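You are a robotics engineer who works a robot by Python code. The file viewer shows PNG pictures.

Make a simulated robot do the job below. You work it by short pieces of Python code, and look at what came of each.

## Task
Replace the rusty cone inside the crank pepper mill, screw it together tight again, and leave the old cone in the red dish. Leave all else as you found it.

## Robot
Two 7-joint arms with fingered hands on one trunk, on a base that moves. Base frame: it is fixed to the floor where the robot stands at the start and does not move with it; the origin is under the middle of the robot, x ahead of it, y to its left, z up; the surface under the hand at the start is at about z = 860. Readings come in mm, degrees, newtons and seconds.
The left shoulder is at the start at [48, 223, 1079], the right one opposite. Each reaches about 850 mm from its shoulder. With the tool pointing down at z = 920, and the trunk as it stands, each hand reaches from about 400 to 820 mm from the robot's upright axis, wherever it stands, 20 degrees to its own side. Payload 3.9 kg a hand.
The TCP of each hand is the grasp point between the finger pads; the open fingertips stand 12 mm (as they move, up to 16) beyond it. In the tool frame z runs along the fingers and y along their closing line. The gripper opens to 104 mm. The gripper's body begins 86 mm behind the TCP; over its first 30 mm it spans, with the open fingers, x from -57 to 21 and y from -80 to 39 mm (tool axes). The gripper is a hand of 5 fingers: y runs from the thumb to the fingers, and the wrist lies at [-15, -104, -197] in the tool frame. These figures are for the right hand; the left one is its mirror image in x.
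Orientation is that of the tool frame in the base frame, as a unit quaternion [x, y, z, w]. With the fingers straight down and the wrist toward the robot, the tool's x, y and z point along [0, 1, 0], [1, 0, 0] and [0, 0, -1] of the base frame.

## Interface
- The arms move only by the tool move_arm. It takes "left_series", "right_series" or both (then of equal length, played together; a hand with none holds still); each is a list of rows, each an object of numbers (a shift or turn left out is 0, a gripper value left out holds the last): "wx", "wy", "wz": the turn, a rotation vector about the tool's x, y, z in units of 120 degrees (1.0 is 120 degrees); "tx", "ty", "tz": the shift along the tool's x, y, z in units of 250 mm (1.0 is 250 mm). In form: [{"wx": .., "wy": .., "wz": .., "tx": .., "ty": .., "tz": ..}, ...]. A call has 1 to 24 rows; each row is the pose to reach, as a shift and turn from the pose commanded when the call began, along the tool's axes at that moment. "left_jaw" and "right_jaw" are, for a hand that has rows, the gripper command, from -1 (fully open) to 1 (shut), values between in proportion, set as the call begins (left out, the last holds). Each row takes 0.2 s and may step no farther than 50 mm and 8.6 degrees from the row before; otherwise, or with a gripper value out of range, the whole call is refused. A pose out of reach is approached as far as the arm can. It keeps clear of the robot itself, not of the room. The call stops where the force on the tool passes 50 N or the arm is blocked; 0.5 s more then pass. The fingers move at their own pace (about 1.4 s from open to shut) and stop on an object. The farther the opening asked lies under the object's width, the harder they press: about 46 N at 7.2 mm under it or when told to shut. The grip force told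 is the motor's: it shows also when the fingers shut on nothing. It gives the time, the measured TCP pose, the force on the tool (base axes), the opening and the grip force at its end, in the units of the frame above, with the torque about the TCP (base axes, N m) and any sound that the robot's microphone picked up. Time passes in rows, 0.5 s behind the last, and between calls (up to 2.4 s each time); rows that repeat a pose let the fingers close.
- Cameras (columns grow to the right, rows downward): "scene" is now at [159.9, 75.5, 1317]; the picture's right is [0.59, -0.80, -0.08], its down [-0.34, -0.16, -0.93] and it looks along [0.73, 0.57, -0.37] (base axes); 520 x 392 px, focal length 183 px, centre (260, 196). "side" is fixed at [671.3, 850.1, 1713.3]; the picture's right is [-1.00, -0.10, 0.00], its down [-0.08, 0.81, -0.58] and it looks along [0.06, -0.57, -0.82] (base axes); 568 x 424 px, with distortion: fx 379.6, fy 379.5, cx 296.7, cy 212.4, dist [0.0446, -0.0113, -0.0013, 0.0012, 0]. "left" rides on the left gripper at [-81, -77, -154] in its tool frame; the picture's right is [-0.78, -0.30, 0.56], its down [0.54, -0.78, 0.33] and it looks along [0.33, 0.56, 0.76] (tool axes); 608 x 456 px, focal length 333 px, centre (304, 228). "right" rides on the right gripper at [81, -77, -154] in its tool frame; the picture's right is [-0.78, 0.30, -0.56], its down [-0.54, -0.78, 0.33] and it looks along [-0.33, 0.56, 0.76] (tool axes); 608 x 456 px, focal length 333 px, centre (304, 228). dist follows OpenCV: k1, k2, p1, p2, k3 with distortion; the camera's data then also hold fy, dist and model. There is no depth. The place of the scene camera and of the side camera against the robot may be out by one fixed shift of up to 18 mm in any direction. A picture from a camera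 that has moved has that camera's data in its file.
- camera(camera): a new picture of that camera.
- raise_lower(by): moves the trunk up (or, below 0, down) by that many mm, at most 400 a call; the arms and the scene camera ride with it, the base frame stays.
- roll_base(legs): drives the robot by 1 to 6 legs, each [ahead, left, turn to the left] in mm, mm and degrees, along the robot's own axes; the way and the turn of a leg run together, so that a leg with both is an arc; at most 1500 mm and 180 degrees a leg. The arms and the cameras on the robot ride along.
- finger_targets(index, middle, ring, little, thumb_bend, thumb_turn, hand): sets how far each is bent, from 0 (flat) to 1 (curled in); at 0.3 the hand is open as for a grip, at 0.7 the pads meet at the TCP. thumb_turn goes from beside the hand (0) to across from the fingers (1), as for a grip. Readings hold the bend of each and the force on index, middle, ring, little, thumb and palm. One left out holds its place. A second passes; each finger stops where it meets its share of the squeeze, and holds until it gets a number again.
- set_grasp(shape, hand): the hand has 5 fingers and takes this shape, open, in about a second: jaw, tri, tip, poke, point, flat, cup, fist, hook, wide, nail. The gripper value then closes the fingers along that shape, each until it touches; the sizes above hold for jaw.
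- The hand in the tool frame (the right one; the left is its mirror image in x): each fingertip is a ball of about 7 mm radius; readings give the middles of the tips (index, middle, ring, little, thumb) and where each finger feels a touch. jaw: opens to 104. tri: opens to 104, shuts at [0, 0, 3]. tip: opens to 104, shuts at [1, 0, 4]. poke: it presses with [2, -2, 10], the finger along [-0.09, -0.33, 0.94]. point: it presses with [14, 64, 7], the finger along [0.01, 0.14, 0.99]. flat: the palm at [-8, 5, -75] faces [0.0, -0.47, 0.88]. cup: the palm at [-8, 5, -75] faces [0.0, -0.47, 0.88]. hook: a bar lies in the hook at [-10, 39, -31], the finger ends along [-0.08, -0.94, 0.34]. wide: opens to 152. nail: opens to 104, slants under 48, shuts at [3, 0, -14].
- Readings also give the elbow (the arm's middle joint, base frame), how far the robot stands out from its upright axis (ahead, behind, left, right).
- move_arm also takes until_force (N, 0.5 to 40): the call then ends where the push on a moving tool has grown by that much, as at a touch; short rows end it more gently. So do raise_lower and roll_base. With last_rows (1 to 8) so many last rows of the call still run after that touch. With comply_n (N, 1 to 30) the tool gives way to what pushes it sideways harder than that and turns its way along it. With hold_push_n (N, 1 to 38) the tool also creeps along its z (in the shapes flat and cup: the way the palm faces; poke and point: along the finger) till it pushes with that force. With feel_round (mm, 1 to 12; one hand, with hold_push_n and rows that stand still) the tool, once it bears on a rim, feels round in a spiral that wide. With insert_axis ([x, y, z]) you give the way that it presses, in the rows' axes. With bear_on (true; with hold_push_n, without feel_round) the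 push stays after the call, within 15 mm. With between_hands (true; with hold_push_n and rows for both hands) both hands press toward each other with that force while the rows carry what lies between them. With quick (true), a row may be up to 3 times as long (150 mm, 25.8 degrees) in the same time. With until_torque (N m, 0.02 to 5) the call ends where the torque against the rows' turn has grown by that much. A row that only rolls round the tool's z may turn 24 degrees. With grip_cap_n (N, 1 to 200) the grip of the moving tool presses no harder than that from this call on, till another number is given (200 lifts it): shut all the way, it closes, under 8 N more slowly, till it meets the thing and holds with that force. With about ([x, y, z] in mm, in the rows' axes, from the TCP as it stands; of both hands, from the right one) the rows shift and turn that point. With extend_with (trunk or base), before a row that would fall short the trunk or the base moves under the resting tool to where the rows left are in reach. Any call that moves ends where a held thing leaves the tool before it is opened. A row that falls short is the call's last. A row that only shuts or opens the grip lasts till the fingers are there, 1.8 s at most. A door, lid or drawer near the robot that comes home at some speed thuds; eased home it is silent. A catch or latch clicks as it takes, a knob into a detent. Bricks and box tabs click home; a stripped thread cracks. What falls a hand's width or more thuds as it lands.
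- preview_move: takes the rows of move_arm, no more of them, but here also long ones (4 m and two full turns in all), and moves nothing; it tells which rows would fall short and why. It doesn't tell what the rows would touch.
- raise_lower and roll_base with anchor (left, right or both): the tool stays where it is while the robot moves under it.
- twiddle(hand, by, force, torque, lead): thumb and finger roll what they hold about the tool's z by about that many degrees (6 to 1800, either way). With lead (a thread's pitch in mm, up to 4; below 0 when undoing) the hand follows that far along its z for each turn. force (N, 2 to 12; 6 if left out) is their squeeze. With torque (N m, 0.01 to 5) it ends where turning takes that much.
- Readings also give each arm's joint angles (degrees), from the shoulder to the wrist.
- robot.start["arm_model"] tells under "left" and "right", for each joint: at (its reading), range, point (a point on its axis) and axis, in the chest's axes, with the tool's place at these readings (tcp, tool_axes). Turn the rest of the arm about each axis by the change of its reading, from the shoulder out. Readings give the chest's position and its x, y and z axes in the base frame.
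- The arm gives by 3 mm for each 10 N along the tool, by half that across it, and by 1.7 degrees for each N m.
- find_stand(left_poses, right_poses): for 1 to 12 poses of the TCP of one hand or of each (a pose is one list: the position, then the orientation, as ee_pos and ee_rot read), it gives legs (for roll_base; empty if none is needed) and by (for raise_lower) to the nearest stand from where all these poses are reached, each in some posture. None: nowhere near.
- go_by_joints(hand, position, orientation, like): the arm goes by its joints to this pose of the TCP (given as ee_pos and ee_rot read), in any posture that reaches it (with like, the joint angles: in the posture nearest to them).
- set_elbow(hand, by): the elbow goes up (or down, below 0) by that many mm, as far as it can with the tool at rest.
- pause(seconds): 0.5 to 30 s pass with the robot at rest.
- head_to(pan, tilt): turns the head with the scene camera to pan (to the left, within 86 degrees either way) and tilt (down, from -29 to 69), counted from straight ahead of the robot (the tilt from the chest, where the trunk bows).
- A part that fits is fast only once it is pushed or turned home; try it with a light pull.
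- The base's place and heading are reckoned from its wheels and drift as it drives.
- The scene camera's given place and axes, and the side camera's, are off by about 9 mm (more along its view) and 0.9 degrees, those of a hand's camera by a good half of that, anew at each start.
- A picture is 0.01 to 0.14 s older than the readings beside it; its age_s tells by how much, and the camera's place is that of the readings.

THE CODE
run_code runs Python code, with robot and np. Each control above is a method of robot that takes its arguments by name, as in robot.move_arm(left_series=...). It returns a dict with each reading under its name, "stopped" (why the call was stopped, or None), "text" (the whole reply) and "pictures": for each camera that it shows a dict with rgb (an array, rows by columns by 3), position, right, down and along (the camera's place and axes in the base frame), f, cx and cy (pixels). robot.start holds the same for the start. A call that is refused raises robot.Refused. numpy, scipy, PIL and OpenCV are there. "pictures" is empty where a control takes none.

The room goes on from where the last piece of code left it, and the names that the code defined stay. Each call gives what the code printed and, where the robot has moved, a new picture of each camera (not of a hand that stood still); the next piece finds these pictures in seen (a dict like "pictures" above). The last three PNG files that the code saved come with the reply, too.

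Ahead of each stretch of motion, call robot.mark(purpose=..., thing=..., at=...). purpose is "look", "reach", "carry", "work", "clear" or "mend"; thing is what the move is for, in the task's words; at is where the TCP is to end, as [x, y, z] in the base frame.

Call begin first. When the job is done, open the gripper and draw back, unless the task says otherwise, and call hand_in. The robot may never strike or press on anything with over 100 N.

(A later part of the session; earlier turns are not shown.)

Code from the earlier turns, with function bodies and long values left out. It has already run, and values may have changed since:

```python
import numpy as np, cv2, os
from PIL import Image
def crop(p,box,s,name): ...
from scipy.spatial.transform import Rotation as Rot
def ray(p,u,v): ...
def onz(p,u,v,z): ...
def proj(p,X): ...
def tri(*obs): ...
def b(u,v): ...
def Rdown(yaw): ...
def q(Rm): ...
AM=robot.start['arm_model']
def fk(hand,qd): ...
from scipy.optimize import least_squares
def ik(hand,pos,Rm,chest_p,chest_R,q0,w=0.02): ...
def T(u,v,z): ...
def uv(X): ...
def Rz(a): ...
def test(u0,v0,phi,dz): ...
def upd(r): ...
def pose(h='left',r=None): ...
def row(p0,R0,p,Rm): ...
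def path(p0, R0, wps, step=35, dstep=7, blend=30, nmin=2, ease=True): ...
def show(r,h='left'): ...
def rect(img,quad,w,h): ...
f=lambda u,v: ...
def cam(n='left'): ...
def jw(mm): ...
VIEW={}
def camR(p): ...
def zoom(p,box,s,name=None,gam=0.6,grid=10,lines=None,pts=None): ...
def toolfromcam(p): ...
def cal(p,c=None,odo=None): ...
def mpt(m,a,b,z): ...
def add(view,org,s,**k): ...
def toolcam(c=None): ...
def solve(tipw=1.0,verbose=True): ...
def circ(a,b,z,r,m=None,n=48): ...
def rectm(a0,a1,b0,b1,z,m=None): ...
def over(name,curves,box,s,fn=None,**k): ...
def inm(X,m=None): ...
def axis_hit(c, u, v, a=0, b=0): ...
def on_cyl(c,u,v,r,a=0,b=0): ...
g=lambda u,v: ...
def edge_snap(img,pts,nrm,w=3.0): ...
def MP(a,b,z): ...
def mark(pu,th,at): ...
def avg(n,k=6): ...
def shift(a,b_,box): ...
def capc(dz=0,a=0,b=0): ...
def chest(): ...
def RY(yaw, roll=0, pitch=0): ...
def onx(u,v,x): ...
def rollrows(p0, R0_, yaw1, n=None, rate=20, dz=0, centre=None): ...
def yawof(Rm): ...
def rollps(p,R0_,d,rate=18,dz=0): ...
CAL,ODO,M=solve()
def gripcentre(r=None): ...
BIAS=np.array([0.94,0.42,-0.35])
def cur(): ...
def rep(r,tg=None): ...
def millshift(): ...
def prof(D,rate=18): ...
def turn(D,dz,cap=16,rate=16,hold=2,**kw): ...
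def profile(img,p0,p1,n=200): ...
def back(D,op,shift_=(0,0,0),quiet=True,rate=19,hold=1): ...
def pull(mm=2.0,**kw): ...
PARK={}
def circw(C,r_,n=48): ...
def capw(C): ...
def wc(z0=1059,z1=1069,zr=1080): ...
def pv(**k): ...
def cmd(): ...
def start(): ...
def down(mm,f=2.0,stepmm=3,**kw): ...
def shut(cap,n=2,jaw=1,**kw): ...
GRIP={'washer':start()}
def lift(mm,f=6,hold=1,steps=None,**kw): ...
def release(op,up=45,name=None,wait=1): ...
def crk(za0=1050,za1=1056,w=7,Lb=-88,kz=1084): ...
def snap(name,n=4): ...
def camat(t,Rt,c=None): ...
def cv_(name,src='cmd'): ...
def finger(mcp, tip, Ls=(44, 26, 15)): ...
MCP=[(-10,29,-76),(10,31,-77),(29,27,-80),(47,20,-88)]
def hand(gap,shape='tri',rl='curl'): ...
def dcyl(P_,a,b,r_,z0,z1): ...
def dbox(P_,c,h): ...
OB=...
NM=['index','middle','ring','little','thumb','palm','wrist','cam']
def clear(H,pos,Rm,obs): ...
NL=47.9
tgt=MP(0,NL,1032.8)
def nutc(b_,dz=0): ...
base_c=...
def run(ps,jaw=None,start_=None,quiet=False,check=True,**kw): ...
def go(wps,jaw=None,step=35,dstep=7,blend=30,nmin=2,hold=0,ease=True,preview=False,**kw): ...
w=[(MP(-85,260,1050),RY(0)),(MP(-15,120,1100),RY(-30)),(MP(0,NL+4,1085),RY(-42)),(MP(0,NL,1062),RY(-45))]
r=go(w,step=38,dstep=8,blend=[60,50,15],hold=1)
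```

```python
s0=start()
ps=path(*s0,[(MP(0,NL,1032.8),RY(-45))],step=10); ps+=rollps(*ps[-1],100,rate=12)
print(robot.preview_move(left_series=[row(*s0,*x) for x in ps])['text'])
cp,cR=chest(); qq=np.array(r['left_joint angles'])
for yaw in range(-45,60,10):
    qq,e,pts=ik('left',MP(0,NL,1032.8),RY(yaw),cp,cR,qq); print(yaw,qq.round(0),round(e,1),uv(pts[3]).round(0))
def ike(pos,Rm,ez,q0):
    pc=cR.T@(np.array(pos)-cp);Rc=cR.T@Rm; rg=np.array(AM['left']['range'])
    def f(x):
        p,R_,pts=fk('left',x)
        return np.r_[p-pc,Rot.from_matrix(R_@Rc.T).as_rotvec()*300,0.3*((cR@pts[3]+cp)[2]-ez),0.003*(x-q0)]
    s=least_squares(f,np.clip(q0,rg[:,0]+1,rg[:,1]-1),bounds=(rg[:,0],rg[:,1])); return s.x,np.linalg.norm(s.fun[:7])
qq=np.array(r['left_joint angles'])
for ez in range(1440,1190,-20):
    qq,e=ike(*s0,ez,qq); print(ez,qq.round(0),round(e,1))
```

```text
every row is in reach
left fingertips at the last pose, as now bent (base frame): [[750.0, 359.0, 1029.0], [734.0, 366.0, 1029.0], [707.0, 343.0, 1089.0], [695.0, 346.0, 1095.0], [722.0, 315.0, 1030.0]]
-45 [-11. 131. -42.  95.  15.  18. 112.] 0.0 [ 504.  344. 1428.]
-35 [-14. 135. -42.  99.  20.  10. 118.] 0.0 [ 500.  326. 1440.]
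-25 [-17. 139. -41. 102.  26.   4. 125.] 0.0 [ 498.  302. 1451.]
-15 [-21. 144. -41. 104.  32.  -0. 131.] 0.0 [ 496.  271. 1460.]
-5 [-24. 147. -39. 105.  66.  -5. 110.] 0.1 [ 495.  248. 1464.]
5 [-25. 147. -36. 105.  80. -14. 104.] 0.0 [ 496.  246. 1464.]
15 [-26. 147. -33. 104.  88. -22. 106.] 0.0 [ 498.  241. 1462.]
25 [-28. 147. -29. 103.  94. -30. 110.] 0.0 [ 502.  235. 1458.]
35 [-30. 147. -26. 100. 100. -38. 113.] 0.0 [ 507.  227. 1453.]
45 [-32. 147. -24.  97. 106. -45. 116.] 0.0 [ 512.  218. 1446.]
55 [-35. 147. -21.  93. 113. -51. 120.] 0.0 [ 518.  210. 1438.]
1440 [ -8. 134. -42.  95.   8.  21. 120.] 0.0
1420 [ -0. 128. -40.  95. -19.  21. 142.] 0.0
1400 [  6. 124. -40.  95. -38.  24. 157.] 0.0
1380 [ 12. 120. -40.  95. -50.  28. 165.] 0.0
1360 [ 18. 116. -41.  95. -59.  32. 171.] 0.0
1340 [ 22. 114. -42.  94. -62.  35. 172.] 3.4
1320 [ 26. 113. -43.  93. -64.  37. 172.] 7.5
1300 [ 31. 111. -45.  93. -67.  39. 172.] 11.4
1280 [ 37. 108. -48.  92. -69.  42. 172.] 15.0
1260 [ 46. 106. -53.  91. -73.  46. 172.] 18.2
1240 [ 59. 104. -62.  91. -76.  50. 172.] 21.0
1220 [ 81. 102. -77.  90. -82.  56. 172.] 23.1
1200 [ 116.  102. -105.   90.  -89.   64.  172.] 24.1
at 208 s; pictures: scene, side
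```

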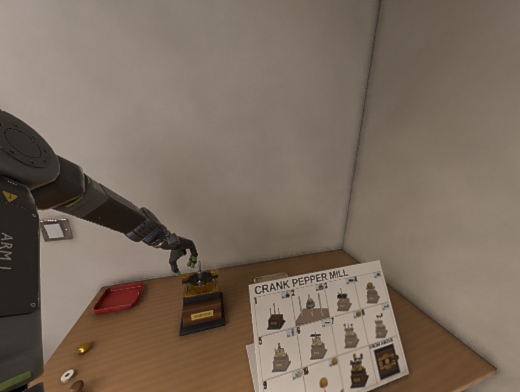

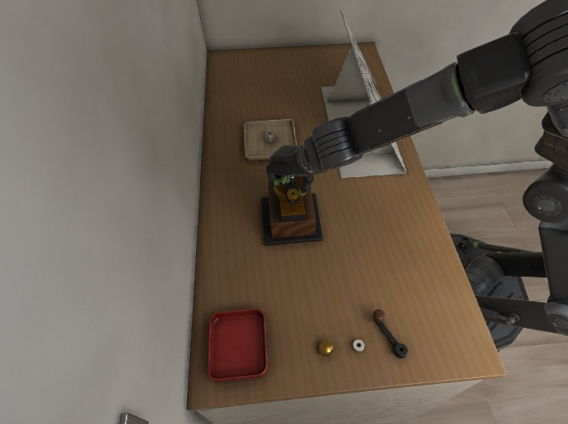

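```python
mark('mend','left thumb nut of the pepper mill',MP(0,NL,1056))
r=go([(MP(0,NL+2,1058),RY(20))],dstep=7,hold=0)
if r['left_joint angles'][5]<-8:
    r=upd(robot.set_elbow(hand='left',by=float(1290-r['left_elbow'][2]))); rep(r); print(r['left_joint angles'],uv(r['left_elbow']))
```

```text
Traceback (most recent call last):
  File "code57", line 3, in <module>
    r=go([(MP(0,NL+2,1058),RY(20))],dstep=7,hold=0)
  File "code55", line 19, in go
    return run(ps,jaw=jaw,start_=s0,**kw)
  File "code55", line 8, in run
    assert t.startswith('every row is in reach'),t
           ~~~~~~~~~~~~^^^^^^^^^^^^^^^^^^^^^^^^^
AssertionError: left hand would fall short: row 6, 7, 8, 9, 10, 11, 12 (row 6: joint 2 at its end (1 is at the shoulder); short by 0.0 mm and 5.0 degrees; another posture of the arm reaches the last pose; with extend_with the robot looks for a place from which the rows are in reach)
left fingertips at the last pose, as now bent (base frame): [[758.0, 347.0, 1055.0], [748.0, 362.0, 1055.0], [713.0, 359.0, 1115.0], [706.0, 368.0, 1121.0], [710.0, 328.0, 1056.0]]
at 208 s; pictures: scene, side
```

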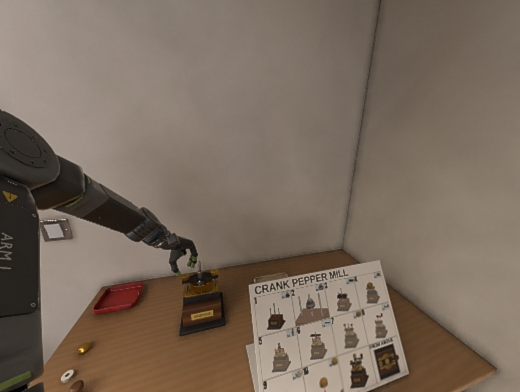

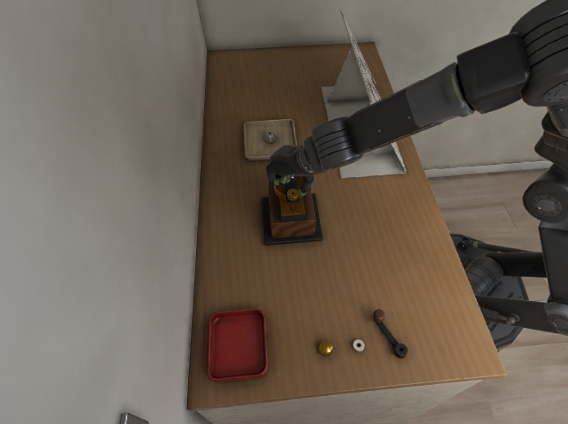

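```python
q0=np.array(r['left_joint angles'])
A_=MP(0,NL+40,1115)
go([(MP(0,NL+5,1085),RY(-45)),(A_,RY(-45))],preview=True)
qa,e,_=ik('left',A_,RY(-45),cp,cR,q0); print(qa,e)
for B_,ez in ((MP(0,NL+10,1125),1290),(MP(0,NL+10,1125),1220)):
    qb,e=ike(B_,RY(-45),ez,np.array([26,100,-31,96,93,-48,16.])); print(qb,e)
    for t in np.linspace(0,1,7):
        p_,R_,pts=fk('left',qa+(qb-qa)*t); X=cp+cR@p_; print('  ',inm(X).round(0),clear(hand(36),X,cR@R_,['rod','bridge'])[0])
```

```text
4 every row is in reach
[ -3.37 139.63 -49.82  91.7   15.46  30.86 114.07] 0.001703276132011199
[ 51.64 106.8  -46.4   92.16 101.91 -58.43  -1.89] 0.0004771951643382876
   [  -0.   88. 1115.] (61.7, 'rod', 'index')
   [  59.   82. 1151.] (109.9, 'rod', 'index')
   [  98.  102. 1176.] (151.0, 'rod', 'thumb')
   [ 111.  125. 1174.] (168.0, 'bridge', 'thumb')
   [  97.  129. 1152.] (147.5, 'bridge', 'thumb')
   [  58.  103. 1129.] (109.8, 'bridge', 'thumb')
   [  -0.   58. 1125.] (45.5, 'rod', 'index')
[105.3  100.57 -84.69  92.16  88.29 -72.9   -0.48] 0.004156088793177794
   [  -0.   88. 1115.] (61.7, 'rod', 'index')
   [  66.  128. 1162.] (148.9, 'bridge', 'thumb')
   [ 102.  182. 1174.] (193.6, 'bridge', 'thumb')
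   [ 109.  209. 1147.] (195.8, 'bridge', 'thumb')
   [  92.  187. 1109.] (154.0, 'bridge', 'thumb')
   [  55.  125. 1097.] (95.7, 'bridge', 'thumb')
   [  -0.   58. 1125.] (45.5, 'rod', 'index')
at 208 s; pictures: scene, side
```

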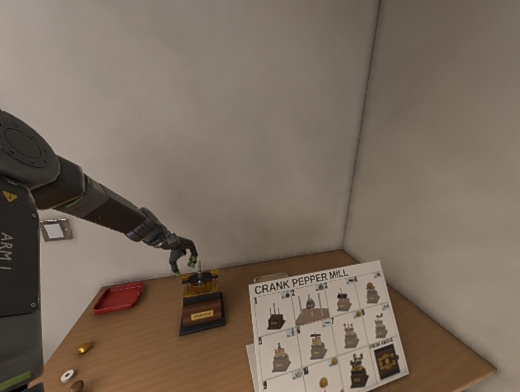

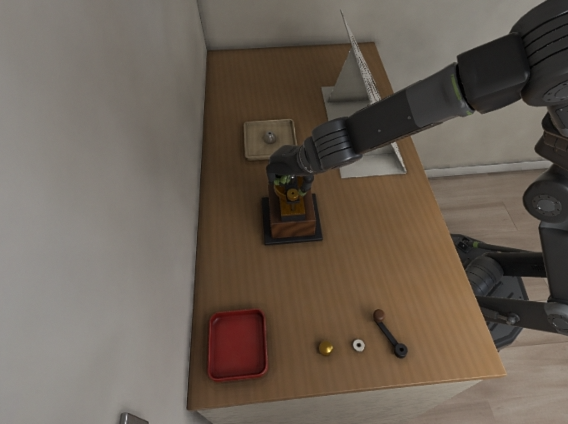

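```python
mark('mend','left thumb nut of the pepper mill',MP(0,NL+10,1125))
r=go([(MP(0,NL+5,1085),RY(-45)),(A_,RY(-45))])
qb,e=ike(MP(0,NL+10,1125),RY(-45),1275,np.array([26,100,-31,96,93,-48,16.])); print(qb)
r=upd(robot.go_by_joints(hand='left',position=MP(0,NL+10,1125).tolist(),orientation=q(RY(-45)),like=qb.tolist())); rep(r); print(r['left_joint angles'],uv(r['left_elbow']))
if r['left_joint angles'][5]<-20 and not r['stopped']:
    mark('reach','left thumb nut of the pepper mill',MP(0,NL,1032.8))
    r=go([(MP(0,NL+1,1075),RY(-43)),(MP(0,NL,1050),RY(-43)),(MP(0,NL,1032.8),RY(-43))],step=18,blend=10,hold=2,jaw=jw(36))
    v=snap('nutL2'); over('nutL2',nutc(NL)+nutc(-NL)+base_c,(220,130,460,380),4.6,'a.png')
```

```text
t 209.0 stop None | mill [  -1.48   88.71 1114.44] yaw -45.0 err [-1.48  0.81 -0.56] rot [ 0.05 -0.17  0.  ] F [ 0.2  -0.96  0.2 ]  Tq [ 0.03 -0.01 -0.02] gap 35.1 gf 0.1 ff [0.0, 0.1, 0.0, 0.0, 0.1, 0.1] tips [[-9.6, 25.5, 3.8], [8.7, 24.1, 4.1], [0.2, -25.8, 2.5]] 
   joints [-3.0, 140.1, -50.1, 92.5, 15.8, 30.5, 113.7] elbow [ 461.  347. 1469.]
[ 59.51 104.9  -51.    92.16  98.84 -61.46  -1.25]
t 212.1 stop None | mill [   1.7    59.14 1124.11] yaw -44.9 F [0.11 0.49 0.  ]  Tq [ 0.01 -0.   -0.01] gap 35.1 gf 0.1 ff [0.0, 0.0, 0.0, 0.0, 0.0, 0.0] tips [[-9.6, 25.5, 3.8], [8.7, 24.1, 4.1], [0.2, -25.8, 2.5]] 
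[56.7, 105.7, -48.8, 92.1, 100.1, -60.8, -1.4] [ 489.44  469.93 1278.1 ]
t 214.2 stop None | mill [  -0.41   48.11 1033.1 ] yaw -42.9 err [-0.41  0.21  0.3 ] rot [-0.11  0.23  0.08] F [-0.03 -0.61  0.  ] Fm [-0.26  0.15 -0.18] Tq [ 0.02 -0.    0.  ] gap 35.1 gf 0.1 ff [0.1, 0.1, 0.0, 0.1, 0.1, 0.0] tips [[-9.6, 25.5, 3.8], [8.7, 24.1, 4.1], [0.2, -25.8, 2.5]] 
   joints [52.4, 105.2, -61.0, 96.0, 96.1, -44.1, 4.3] elbow [ 495.  465. 1279.]
at 214 s; pictures: scene, left, side, a.png
```

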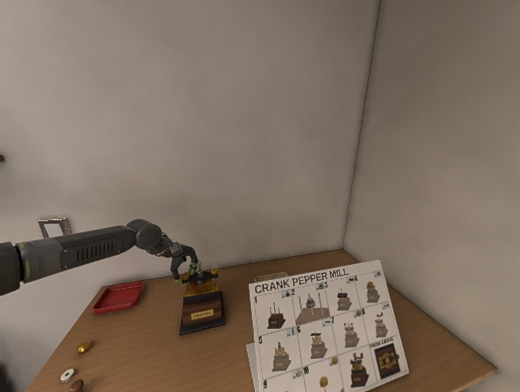

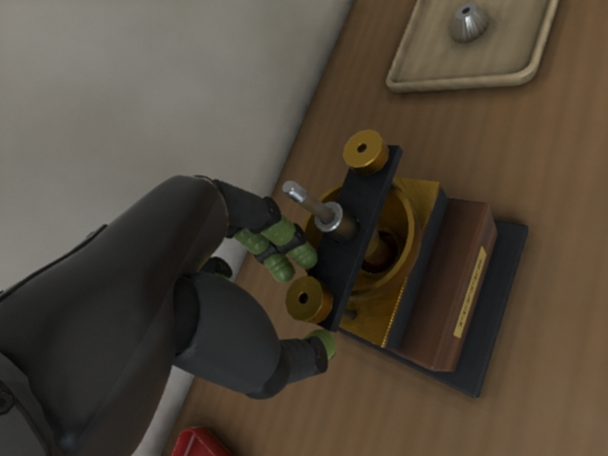

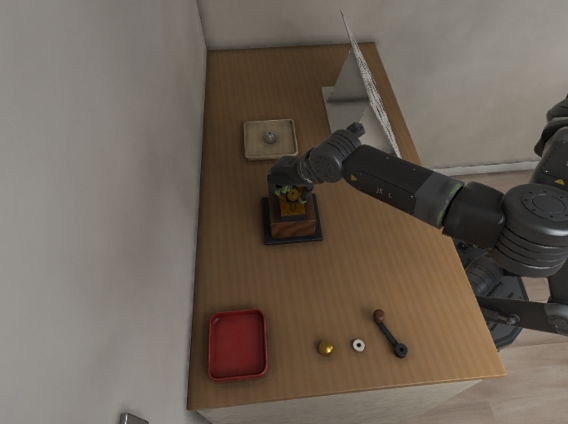

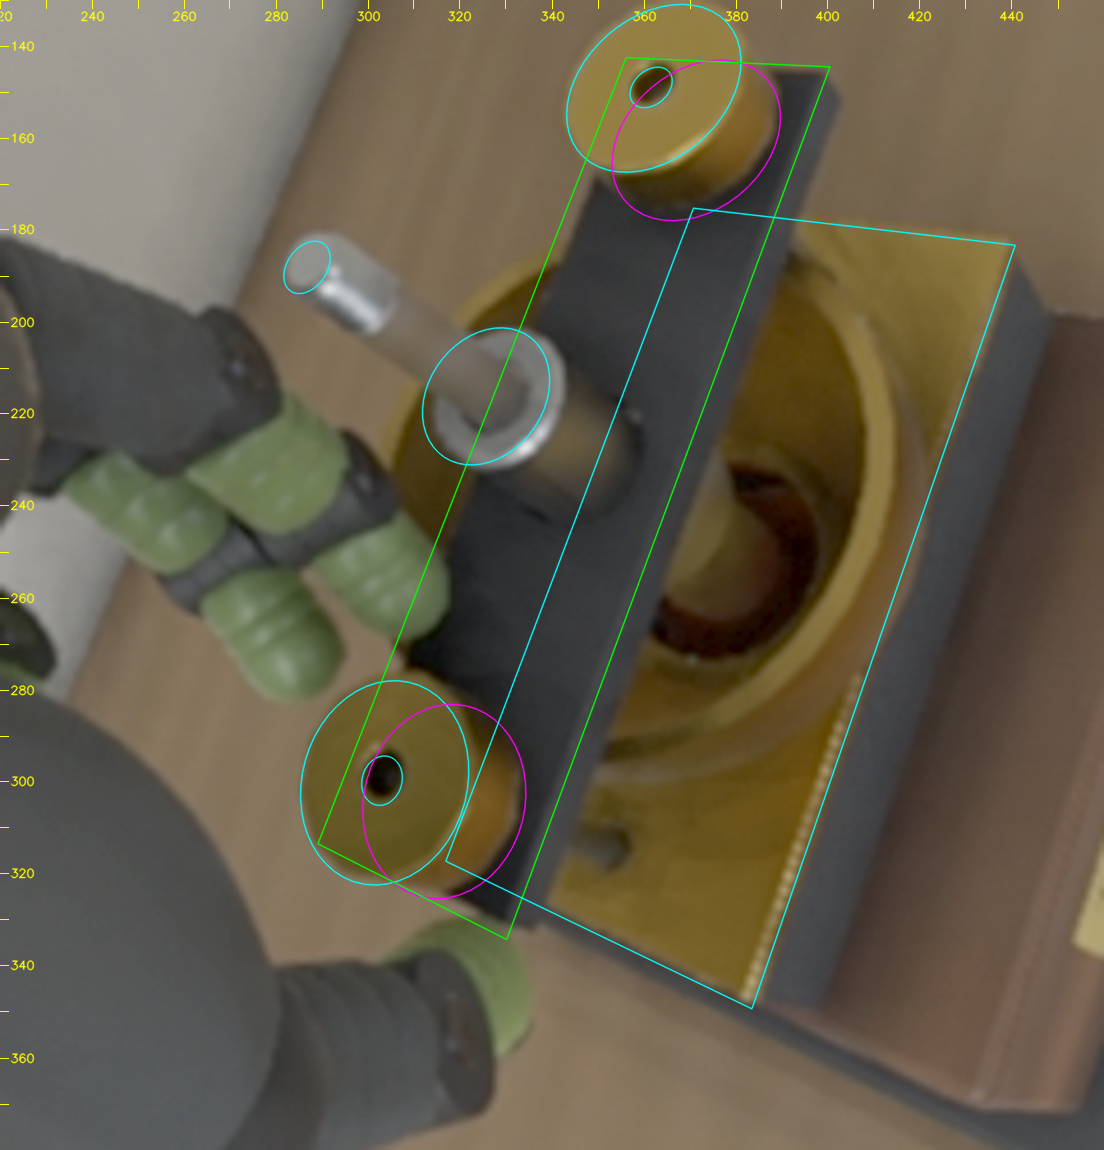

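```python
mark('work','left thumb nut of the pepper mill',MP(0,NL,1033.6))
r=upd(robot.move_arm(left_series=[dict(tz=-0.8/250)]*8,left_jaw=1,grip_cap_n=22)); rep(r); snap('nutL3')
tq=[r['left_wrist_torque'][2]]; ang=0
for i in range(6):
    r=upd(robot.move_arm(left_series=[dict(wz=-3/120)])); ang+=3; tq.append(r['left_wrist_torque'][2])
    print(ang,r['left_wrist_torque'],r['left_ft_force'],r['left_finger forces'],round(yawof(pose()[1]),1))
    if i>=2 and abs(tq[-1])<max(np.abs(tq))-0.05: break
snap('nutL4'); millshift()
Image.fromarray(np.hstack([zoom(VIEW['nutL3'],(260,250,370,350),6),zoom(VIEW['nutL4'],(260,250,370,350),6)])).save('c.png')
```

```text
t 216.8 stop None | mill [   0.39   48.22 1033.3 ] yaw -42.9 F [ 1.94 -0.01 -0.6 ] Fm [ 1.49 -0.61  0.23] Tq [0.01 0.01 0.04] gap 16.2 gf 15.5 ff [8.7, 6.8, 0.1, 0.1, 13.6, 0.0] tips [[-8.6, 14.6, 4.6], [8.6, 14.8, 4.0], [-0.2, -17.3, 2.6]] [[-6.7, 11.3, 3.7], [6.2, 11.4, 3.9], None, None, [0.9, -11.6, 2.9]]
3 [0.02, -0.04, -0.04] [-0.3, -0.6, 1.3] [9.2, 6.7, 0.0, 0.0, 14.9, 0.0] -40.1
6 [-0.05, 0.01, -0.03] [-0.7, 0.6, 0.6] [9.3, 5.5, 0.1, 0.0, 14.8, 0.0] -37.1
9 [0.0, 0.03, 0.0] [-1.3, -0.9, 0.1] [9.6, 5.2, 0.1, 0.1, 14.8, 0.1] -34.1
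12 [-0.06, -0.03, -0.02] [-0.5, -1.7, 0.6] [10.4, 4.9, 0.1, 0.0, 16.0, 0.0] -31.0
15 [-0.03, -0.01, -0.04] [-2.2, -2.3, 0.1] [13.0, 8.4, 0.0, 0.0, 20.3, 0.1] -28.2
18 [-0.03, 0.0, -0.03] [-1.6, -1.7, 1.1] [12.6, 8.4, 0.1, 0.0, 20.2, 0.0] -25.3
mill shift px [-0.08  0.02  1.  ] [-0.03  0.09  1.  ]
at 220 s; pictures: scene, left, side, c.png
```

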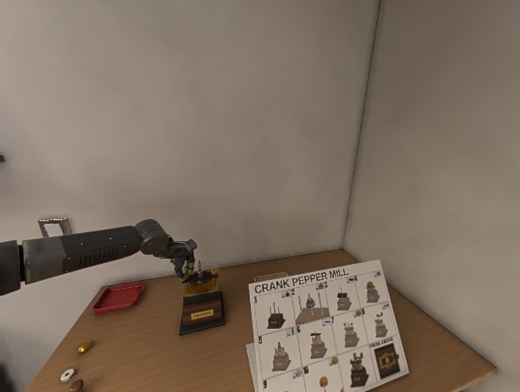

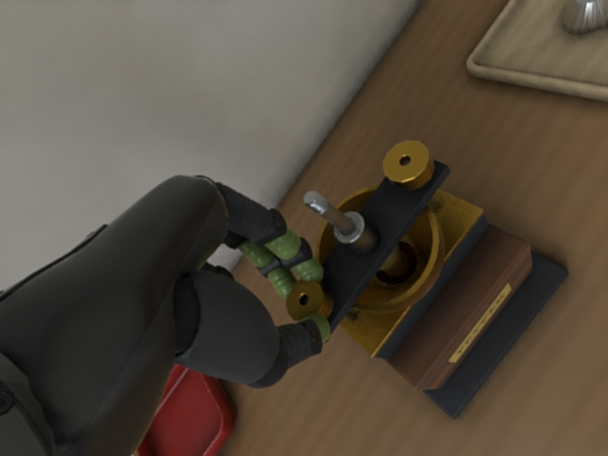

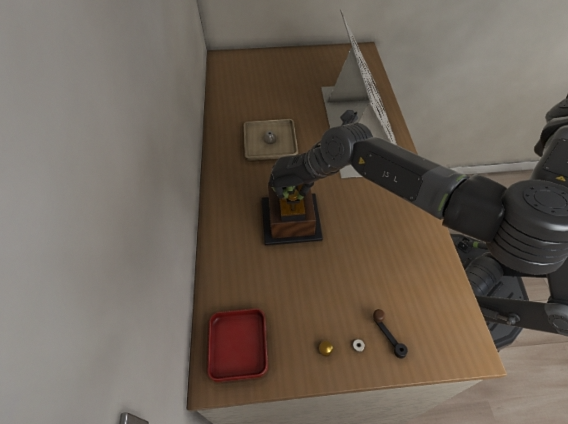

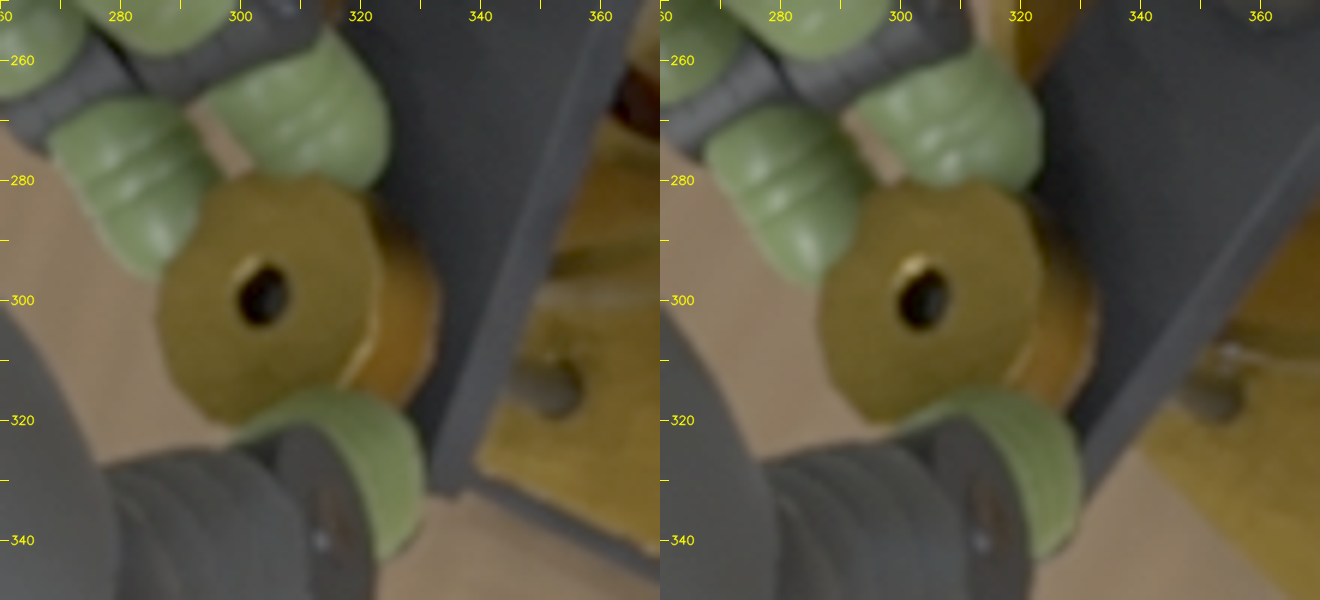

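```python
def turn(D,dz,cap=16,rate=16,hold=2,wait=1,quiet=False,**kw):
    rows=[dict(tx=0.0)]*wait+[dict(wz=-D*f_/120,tz=-dz*f_/250) for f_ in prof(D,rate)]; rows+=[rows[-1]]*hold
    r=upd(robot.move_arm(left_series=rows,left_jaw=1,grip_cap_n=cap,**kw))
    if not quiet: brief(r)
    return r
def brief(r):
    p,Rm=pose('left',r); Q=Rz(M['psi']).T
    print('t %.1f'%r['time'],r['stopped'],inm(p+BIAS).round(1),'yaw %.1f'%yawof(Rm),'Fm',(Q@r.get('left_mean force',r['left_ft_force'])).round(1),'Tz',r['left_wrist_torque'][2],'gap',r['left_finger_gap'],'ff',r['left_finger forces'],'elb',round(r['left_elbow'][2]),'j6',r['left_joint angles'][5],[l for l in r['text'].split('\n') if 'sound' in l or 'reach' in l or 'heard' in l])
r=turn(79,2.4,cap=14,wait=0); TOT=97
for i in range(5):
    if r['left_mean force'][2]>-1.1 or r['stopped']: break
    r=back(-97,34,(0,0,2.12),rate=20,hold=0); 
    if r['stopped']: brief(r); break
    snap('nL%d'%i,1) if i in(0,4) else None
    r=turn(97,2.4,cap=14); TOT+=97
print(TOT); millshift()
Image.fromarray(np.hstack([zoom(VIEW[k],(260,250,370,350),4) for k in ('nutL2','nL0','nL4') if k in VIEW])).save('c.png')
```

```text
t 222.0 None [   0.8   47.7 1036.1] yaw 54.3 Fm [-1.5 -0.5 -1.3] Tz -0.05 gap 16.4 ff [8.0, 5.7, 0.0, 0.0, 13.6, 0.0] elb 1193 j6 -113.5 []
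t 228.1 None [  -0.3   47.9 1035. ] yaw 54.0 Fm [-2.3 -0.1 -1.3] Tz -0.03 gap 17.9 ff [5.7, 7.0, 0.1, 0.0, 13.3, 0.1] elb 1187 j6 -114.1 []
t 233.7 None [  -0.3   49.2 1034.2] yaw 54.3 Fm [-3.5  0.9 -2.9] Tz -0.04 gap 16.2 ff [5.0, 8.4, 0.0, 0.0, 13.6, 0.0] elb 1188 j6 -114.5 []
t 240.3 None [  -0.9   48.6 1035.6] yaw 53.9 Fm [-0.8  0.9 -2.9] Tz -0.01 gap 20.2 ff [6.2, 7.8, 0.0, 0.0, 10.9, 0.0] elb 1182 j6 -115.3 []
t 246.6 None [   0.1   48.6 1036.2] yaw 54.1 Fm [-3.1  0.1 -4.1] Tz -0.04 gap 17.3 ff [6.6, 5.7, 0.0, 0.0, 12.4, 0.0] elb 1185 j6 -115.2 []
t 252.8 None [   0.5   46.4 1035.6] yaw 54.0 Fm [-1.   1.6 -3.4] Tz 0.01 gap 15.8 ff [7.9, 6.4, 0.0, 0.0, 12.1, 0.1] elb 1185 j6 -115.0 []
582
mill shift px [-0.02  0.03  1.  ] [ 0.02 -0.01  1.  ]
at 253 s; pictures: scene, left, side, c.png
```

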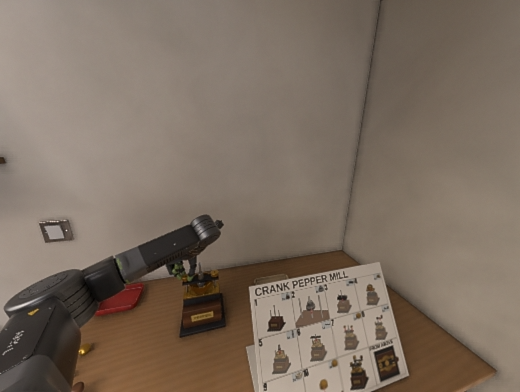

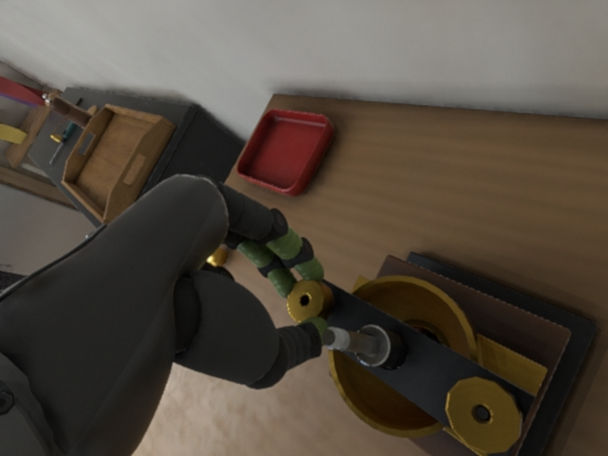

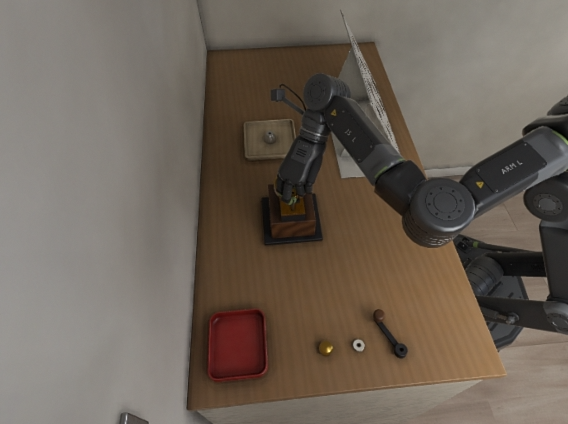

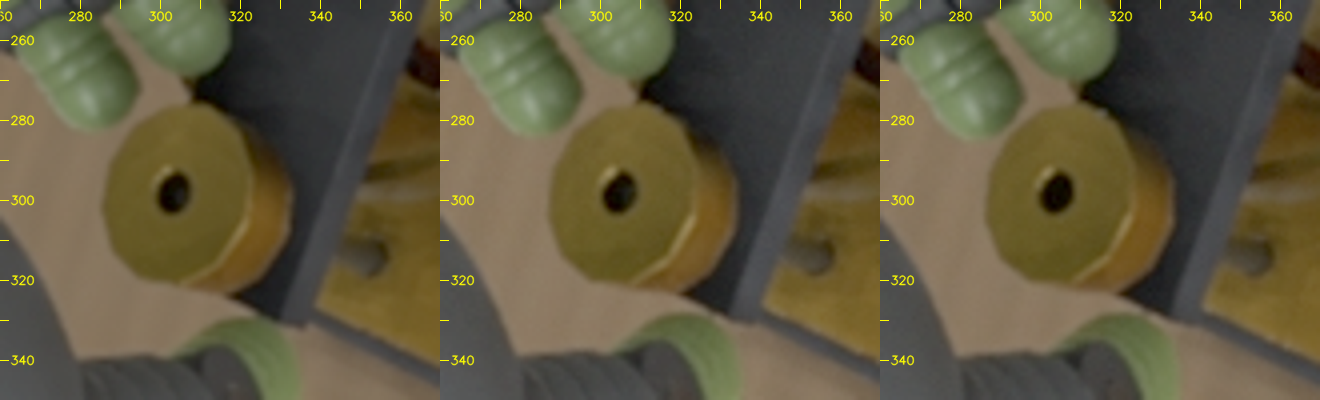

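```python
for i in range(9):
    r=back(-99 if i==0 else -93,34,(0,0,2.34),rate=20,hold=0); 
    if r['stopped']: brief(r); break
    if i in(0,4,8): snap('nLb%d'%i,1)
    r=turn(93,2.6,cap=14); TOT+=93
    if r['left_mean force'][2]>-1.1 or r['stopped']: break
print(TOT); millshift()
Image.fromarray(np.hstack([zoom(VIEW[k],(260,250,370,350),4) for k in ('nLb0','nLb4','nLb8') if k in VIEW])).save('c.png')
```

```text
t 258.4 None [  -1.1   47.5 1035.6] yaw 47.8 Fm [-1.5  0.4 -3.9] Tz -0.03 gap 17.6 ff [6.5, 7.8, 0.0, 0.0, 13.4, 0.0] elb 1187 j6 -111.6 []
t 264.4 None [   0.4   48.  1036.2] yaw 48.1 Fm [-2.5 -0.4 -5.7] Tz -0.04 gap 17.6 ff [5.7, 7.2, 0.0, 0.0, 12.6, 0.1] elb 1177 j6 -113.6 []
t 271.2 None [  -1.3   48.4 1037. ] yaw 48.0 Fm [ 0.3  1.5 -4.8] Tz 0.0 gap 16.9 ff [6.4, 6.9, 0.1, 0.0, 11.5, 0.0] elb 1171 j6 -114.2 []
t 277.6 None [  -1.5   48.4 1037.2] yaw 48.5 Fm [-2.3 -1.5 -3. ] Tz -0.07 gap 18.7 ff [5.1, 6.0, 0.0, 0.0, 13.0, 0.0] elb 1160 j6 -115.4 []
t 283.1 None [   0.3   48.2 1037.2] yaw 48.1 Fm [-1.7 -0.4 -2.4] Tz -0.02 gap 16.8 ff [7.0, 6.6, 0.1, 0.0, 13.3, 0.0] elb 1162 j6 -115.3 []
t 288.9 None [  -0.4   48.6 1037.4] yaw 48.4 Fm [-1.9 -0.7 -3.9] Tz -0.07 gap 17.2 ff [7.0, 5.1, 0.0, 0.0, 13.6, 0.0] elb 1164 j6 -114.8 []
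t 295.3 None [  -0.1   47.8 1038.2] yaw 48.1 Fm [-1.7 -1.8 -4.6] Tz -0.03 gap 15.9 ff [6.8, 4.5, 0.0, 0.1, 13.1, 0.0] elb 1166 j6 -114.7 []
t 302.4 None [   0.8   48.6 1037.4] yaw 48.0 Fm [-2.5  0.1 -3.2] Tz -0.03 gap 14.5 ff [7.0, 6.4, 0.1, 0.0, 14.4, 0.0] elb 1170 j6 -114.8 []
t 308.4 None [  -0.1   50.1 1037.8] yaw 48.3 Fm [-2.3 -0.4 -3.8] Tz -0.03 gap 17.3 ff [7.2, 6.3, 0.1, 0.0, 13.3, 0.1] elb 1168 j6 -114.8 []
1419
mill shift px [-0.01  0.05  1.  ] [ 0.03 -0.01  1.  ]
at 308 s; pictures: scene, left, side, c.png
```

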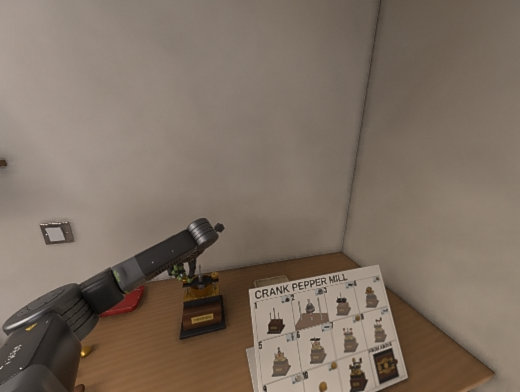

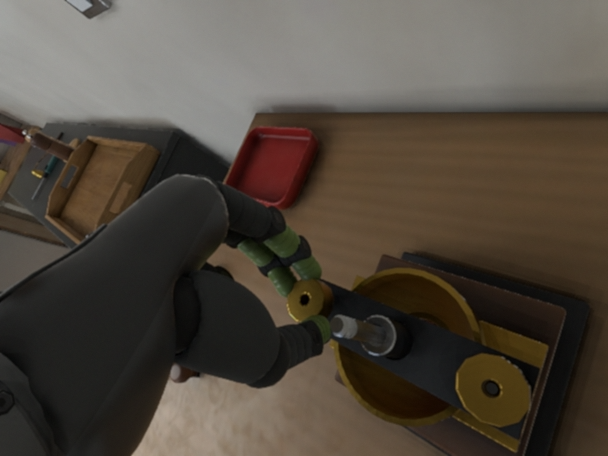

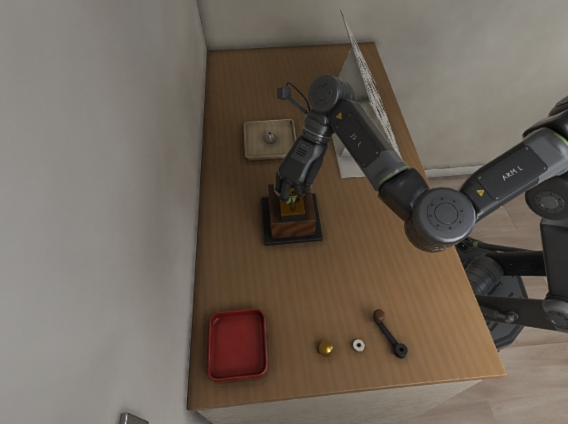

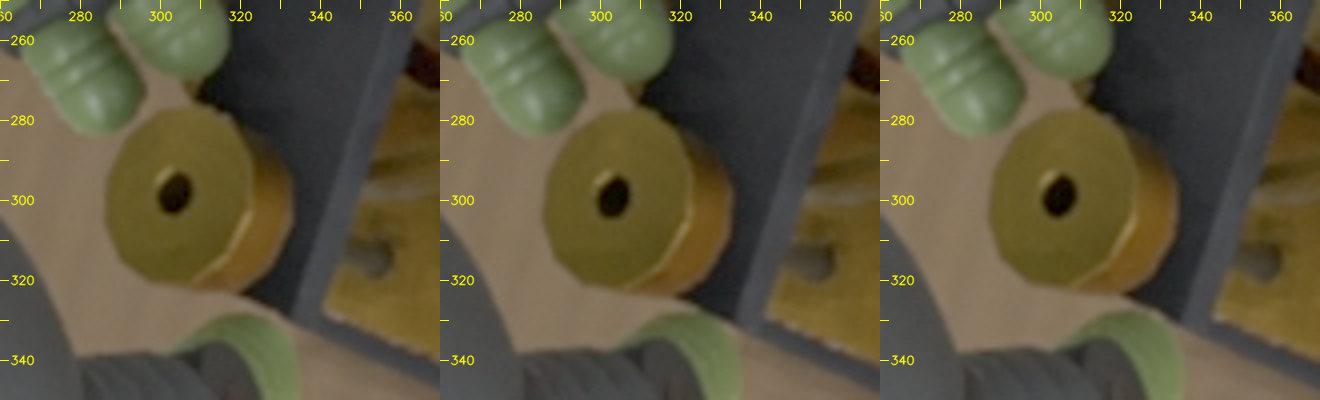

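```python
print(r['chest position'],r['trunk travel left (down, up)'],r['left_joint angles'])
for i in range(8):
    r=back(-93,34,(0,0,2.34),rate=20,hold=0); 
    if r['stopped']: brief(r); break
    snap('nLc',1)
    r=turn(93,2.6,cap=14); TOT+=93
    if r['left_mean force'][2]>-1.1 or r['stopped']: break
print(TOT); snap('nutL_free')
Image.fromarray(np.hstack([zoom(VIEW[k],(260,250,370,350),6) for k in ('nLc','nutL_free') if k in VIEW])).save('c.png')
```

```text
[39.0, 141.9, 1241.3] [-353.0, 39.0] [30.6, 73.7, -18.0, 95.8, 39.0, -114.8, 99.3]
t 314.7 None [  -0.7   49.8 1039.1] yaw 48.0 Fm [-0.5 -1.  -1. ] Tz 0.03 gap 16.3 ff [7.8, 7.6, 0.0, 0.1, 13.2, 0.0] elb 1171 j6 -114.5 []
1512
at 315 s; pictures: scene, side, c.png
```

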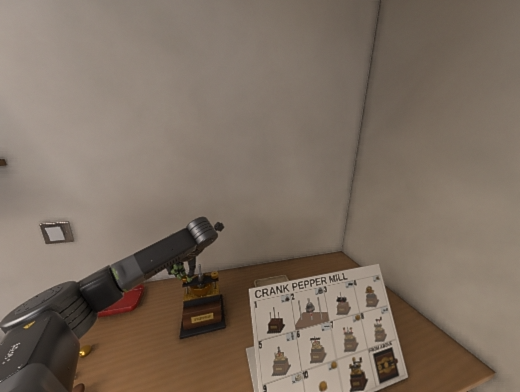

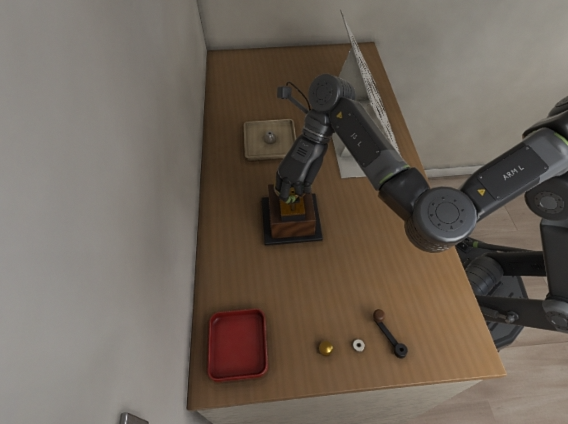

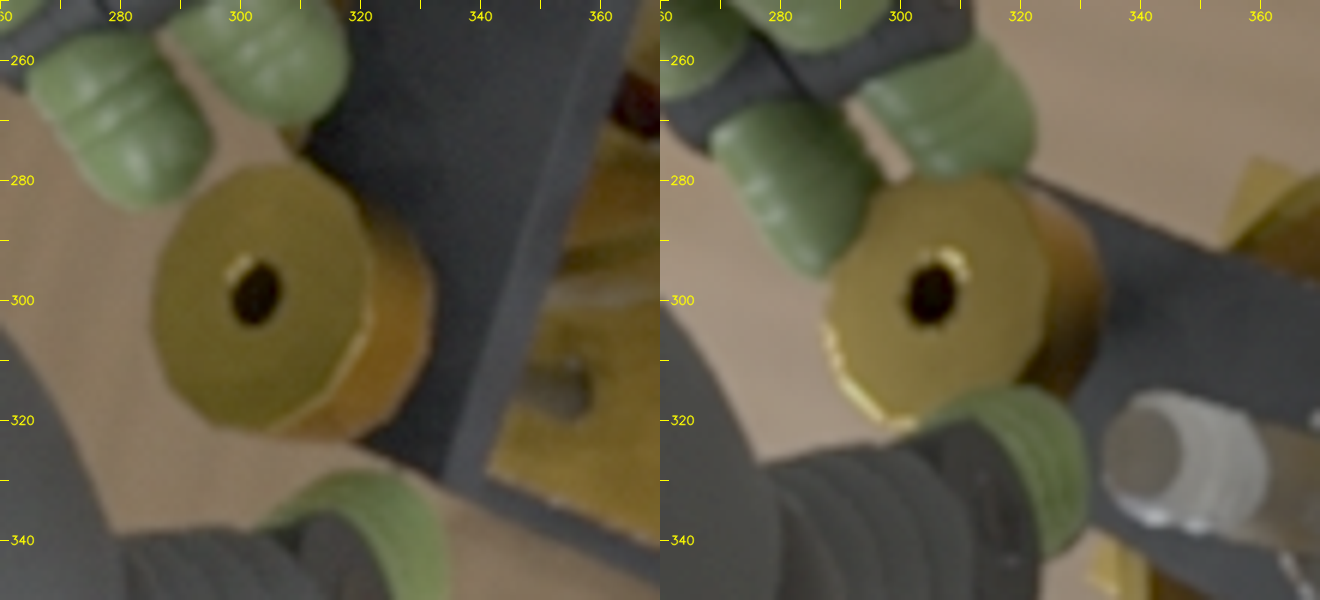

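```python
GRIP['nutL']=start(); print(inm(GRIP['nutL'][0]))
mark('carry','left thumb nut of the pepper mill',GRIP['nutL'][0]+[0,0,18])
r=lift(18,f=4,steps=[2,5,9,14,18]); v=snap('nutL_up')
over('nutL_up',[circ(0,NL,1031,2.5),circ(0,NL,1021.5,3)]+base_c,(260,240,420,380),7,'a.png')
```

```text
[  -0.03   47.98 1040.7 ]
t 316.3 stop None | mill [  -0.5    47.68 1058.68] yaw 47.9 err [-0.47 -0.3  -0.02] rot [-0.04 -0.13 -0.12] F [ 0.31  0.03 -0.8 ]  Tq [-0.02  0.01 -0.02] gap 16.4 gf 14.3 ff [7.9, 7.7, 0.0, 0.1, 13.0, 0.0] tips [[-8.7, 15.3, 4.5], [8.3, 14.5, 3.5], [-0.1, -17.0, 3.4]] [[-7.8, 11.4, 4.3], [6.3, 10.5, 3.2], None, None, [0.4, -11.8, 3.2]]
   joints [38.4, 76.7, -25.2, 95.8, 42.8, -115.2, 99.9] elbow [ 560.  377. 1184.]
at 316 s; pictures: scene, left, side, a.png
```

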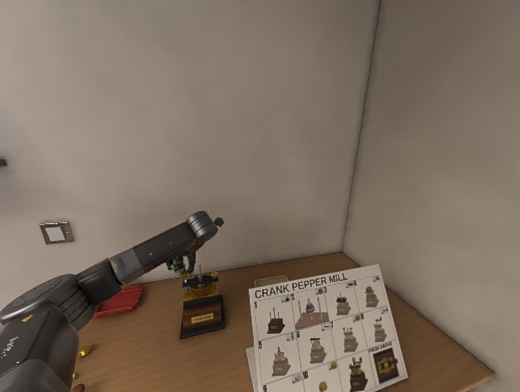

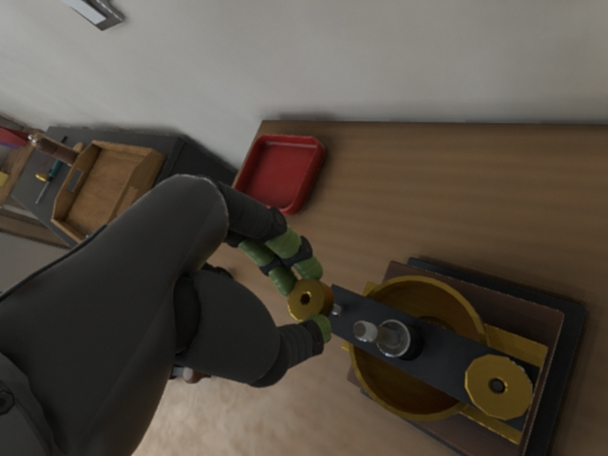

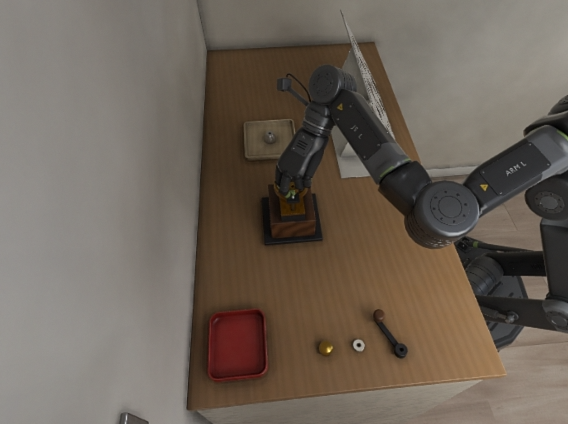

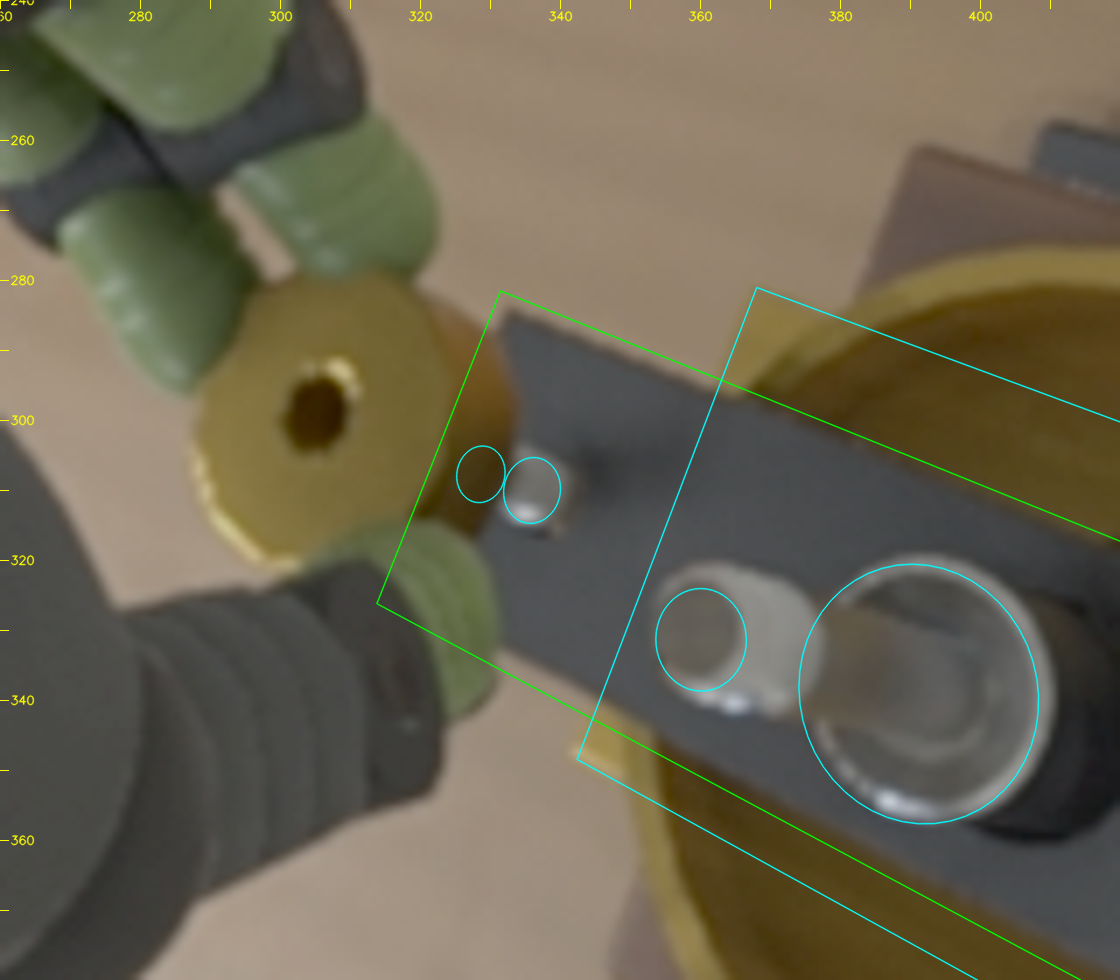

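```python
mark('carry','left thumb nut of the pepper mill',MP(10,292,872))
r=go([(MP(0,85,1066),RY(42)),(MP(8,235,1025),RY(32)),(MP(10,292,940),RY(28)),(MP(10,292,882),RY(28))],step=40,blend=50)
r=down(16,1.5,2.0); PARK['nutL']=start(); print(inm(PARK['nutL'][0])); snap('nutL_down')
mark('clear','left thumb nut of the pepper mill',PARK['nutL'][0]+[0,0,45])
r=release(40,name='nutL_parked')
Image.fromarray(np.hstack([zoom(VIEW['nutL_down'],(260,250,390,360),5),zoom(VIEW['nutL_parked'],(260,250,390,360),5)])).save('c.png')
```

```text
t 318.8 stop None | mill [  6.67 291.2  880.87] yaw 28.2 err [-3.33 -0.8  -1.13] rot [-0.04  0.06  0.23] F [-0.31  0.48 -0.9 ]  Tq [0.01 0.03 0.01] gap 15.0 gf 14.1 ff [7.8, 5.8, 0.0, 0.0, 12.5, 0.0] tips [[-8.7, 15.3, 4.5], [9.3, 16.0, 4.4], [0.6, -16.7, 3.2]] [[-7.0, 10.7, 4.9], [6.5, 11.4, 4.0], None, None, [1.3, -11.8, 2.0]]
   joints [30.8, 106.5, -84.2, 88.4, 50.9, -32.4, 106.1] elbow [ 497.  459. 1303.]
t 320.3 stop stopped in row 5 (left hand): the force on the tool changed by as much as was asked; the commanded pose now lies on the row's line, as far along as the tool got | mill [  9.27 290.9  876.14] yaw 28.2 err [-0.82 -1.16 10.44] rot [-0.12  0.1   0.21] F [-0.29  0.06 -1.2 ]  Tq [-0.   -0.02 -0.01] gap 16.7 gf 13.6 ff [7.8, 6.8, 0.0, 0.0, 13.2, 0.0] tips [[-8.7, 15.3, 4.5], [8.8, 14.5, 4.0], [0.4, -17.1, 2.5]] [[-6.7, 10.7, 4.0], [7.1, 11.0, 3.5], None, None, [0.9, -12.8, 2.9]]
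   > stopped in row 5 (left hand): the force on the tool changed by as much as was asked; the commanded pose now lies on the row's line, as far along as the tool got
   joints [30.7, 105.7, -84.4, 87.5, 50.7, -32.2, 106.2] elbow [ 501.  456. 1301.]
[ 10.19 292.04 875.7 ]
t 323.0 stop None | mill [  9.16 290.26 921.43] yaw 27.8 err [-1.03 -1.77  0.73] rot [-0.08  0.02 -0.18] F [0.71 0.46 0.7 ]  Tq [0.01 0.01 0.03] gap 39.5 gf 0.1 ff [0.0, 0.0, 0.0, 0.1, 0.0, 0.0] tips [[-9.2, 27.3, 5.5], [7.7, 26.9, 3.8], [0.0, -28.3, 3.7]] 
   joints [30.3, 111.7, -80.2, 91.5, 57.2, -33.9, 99.2] elbow [ 485.  463. 1329.]
at 323 s; pictures: scene, left, side, c.png
```

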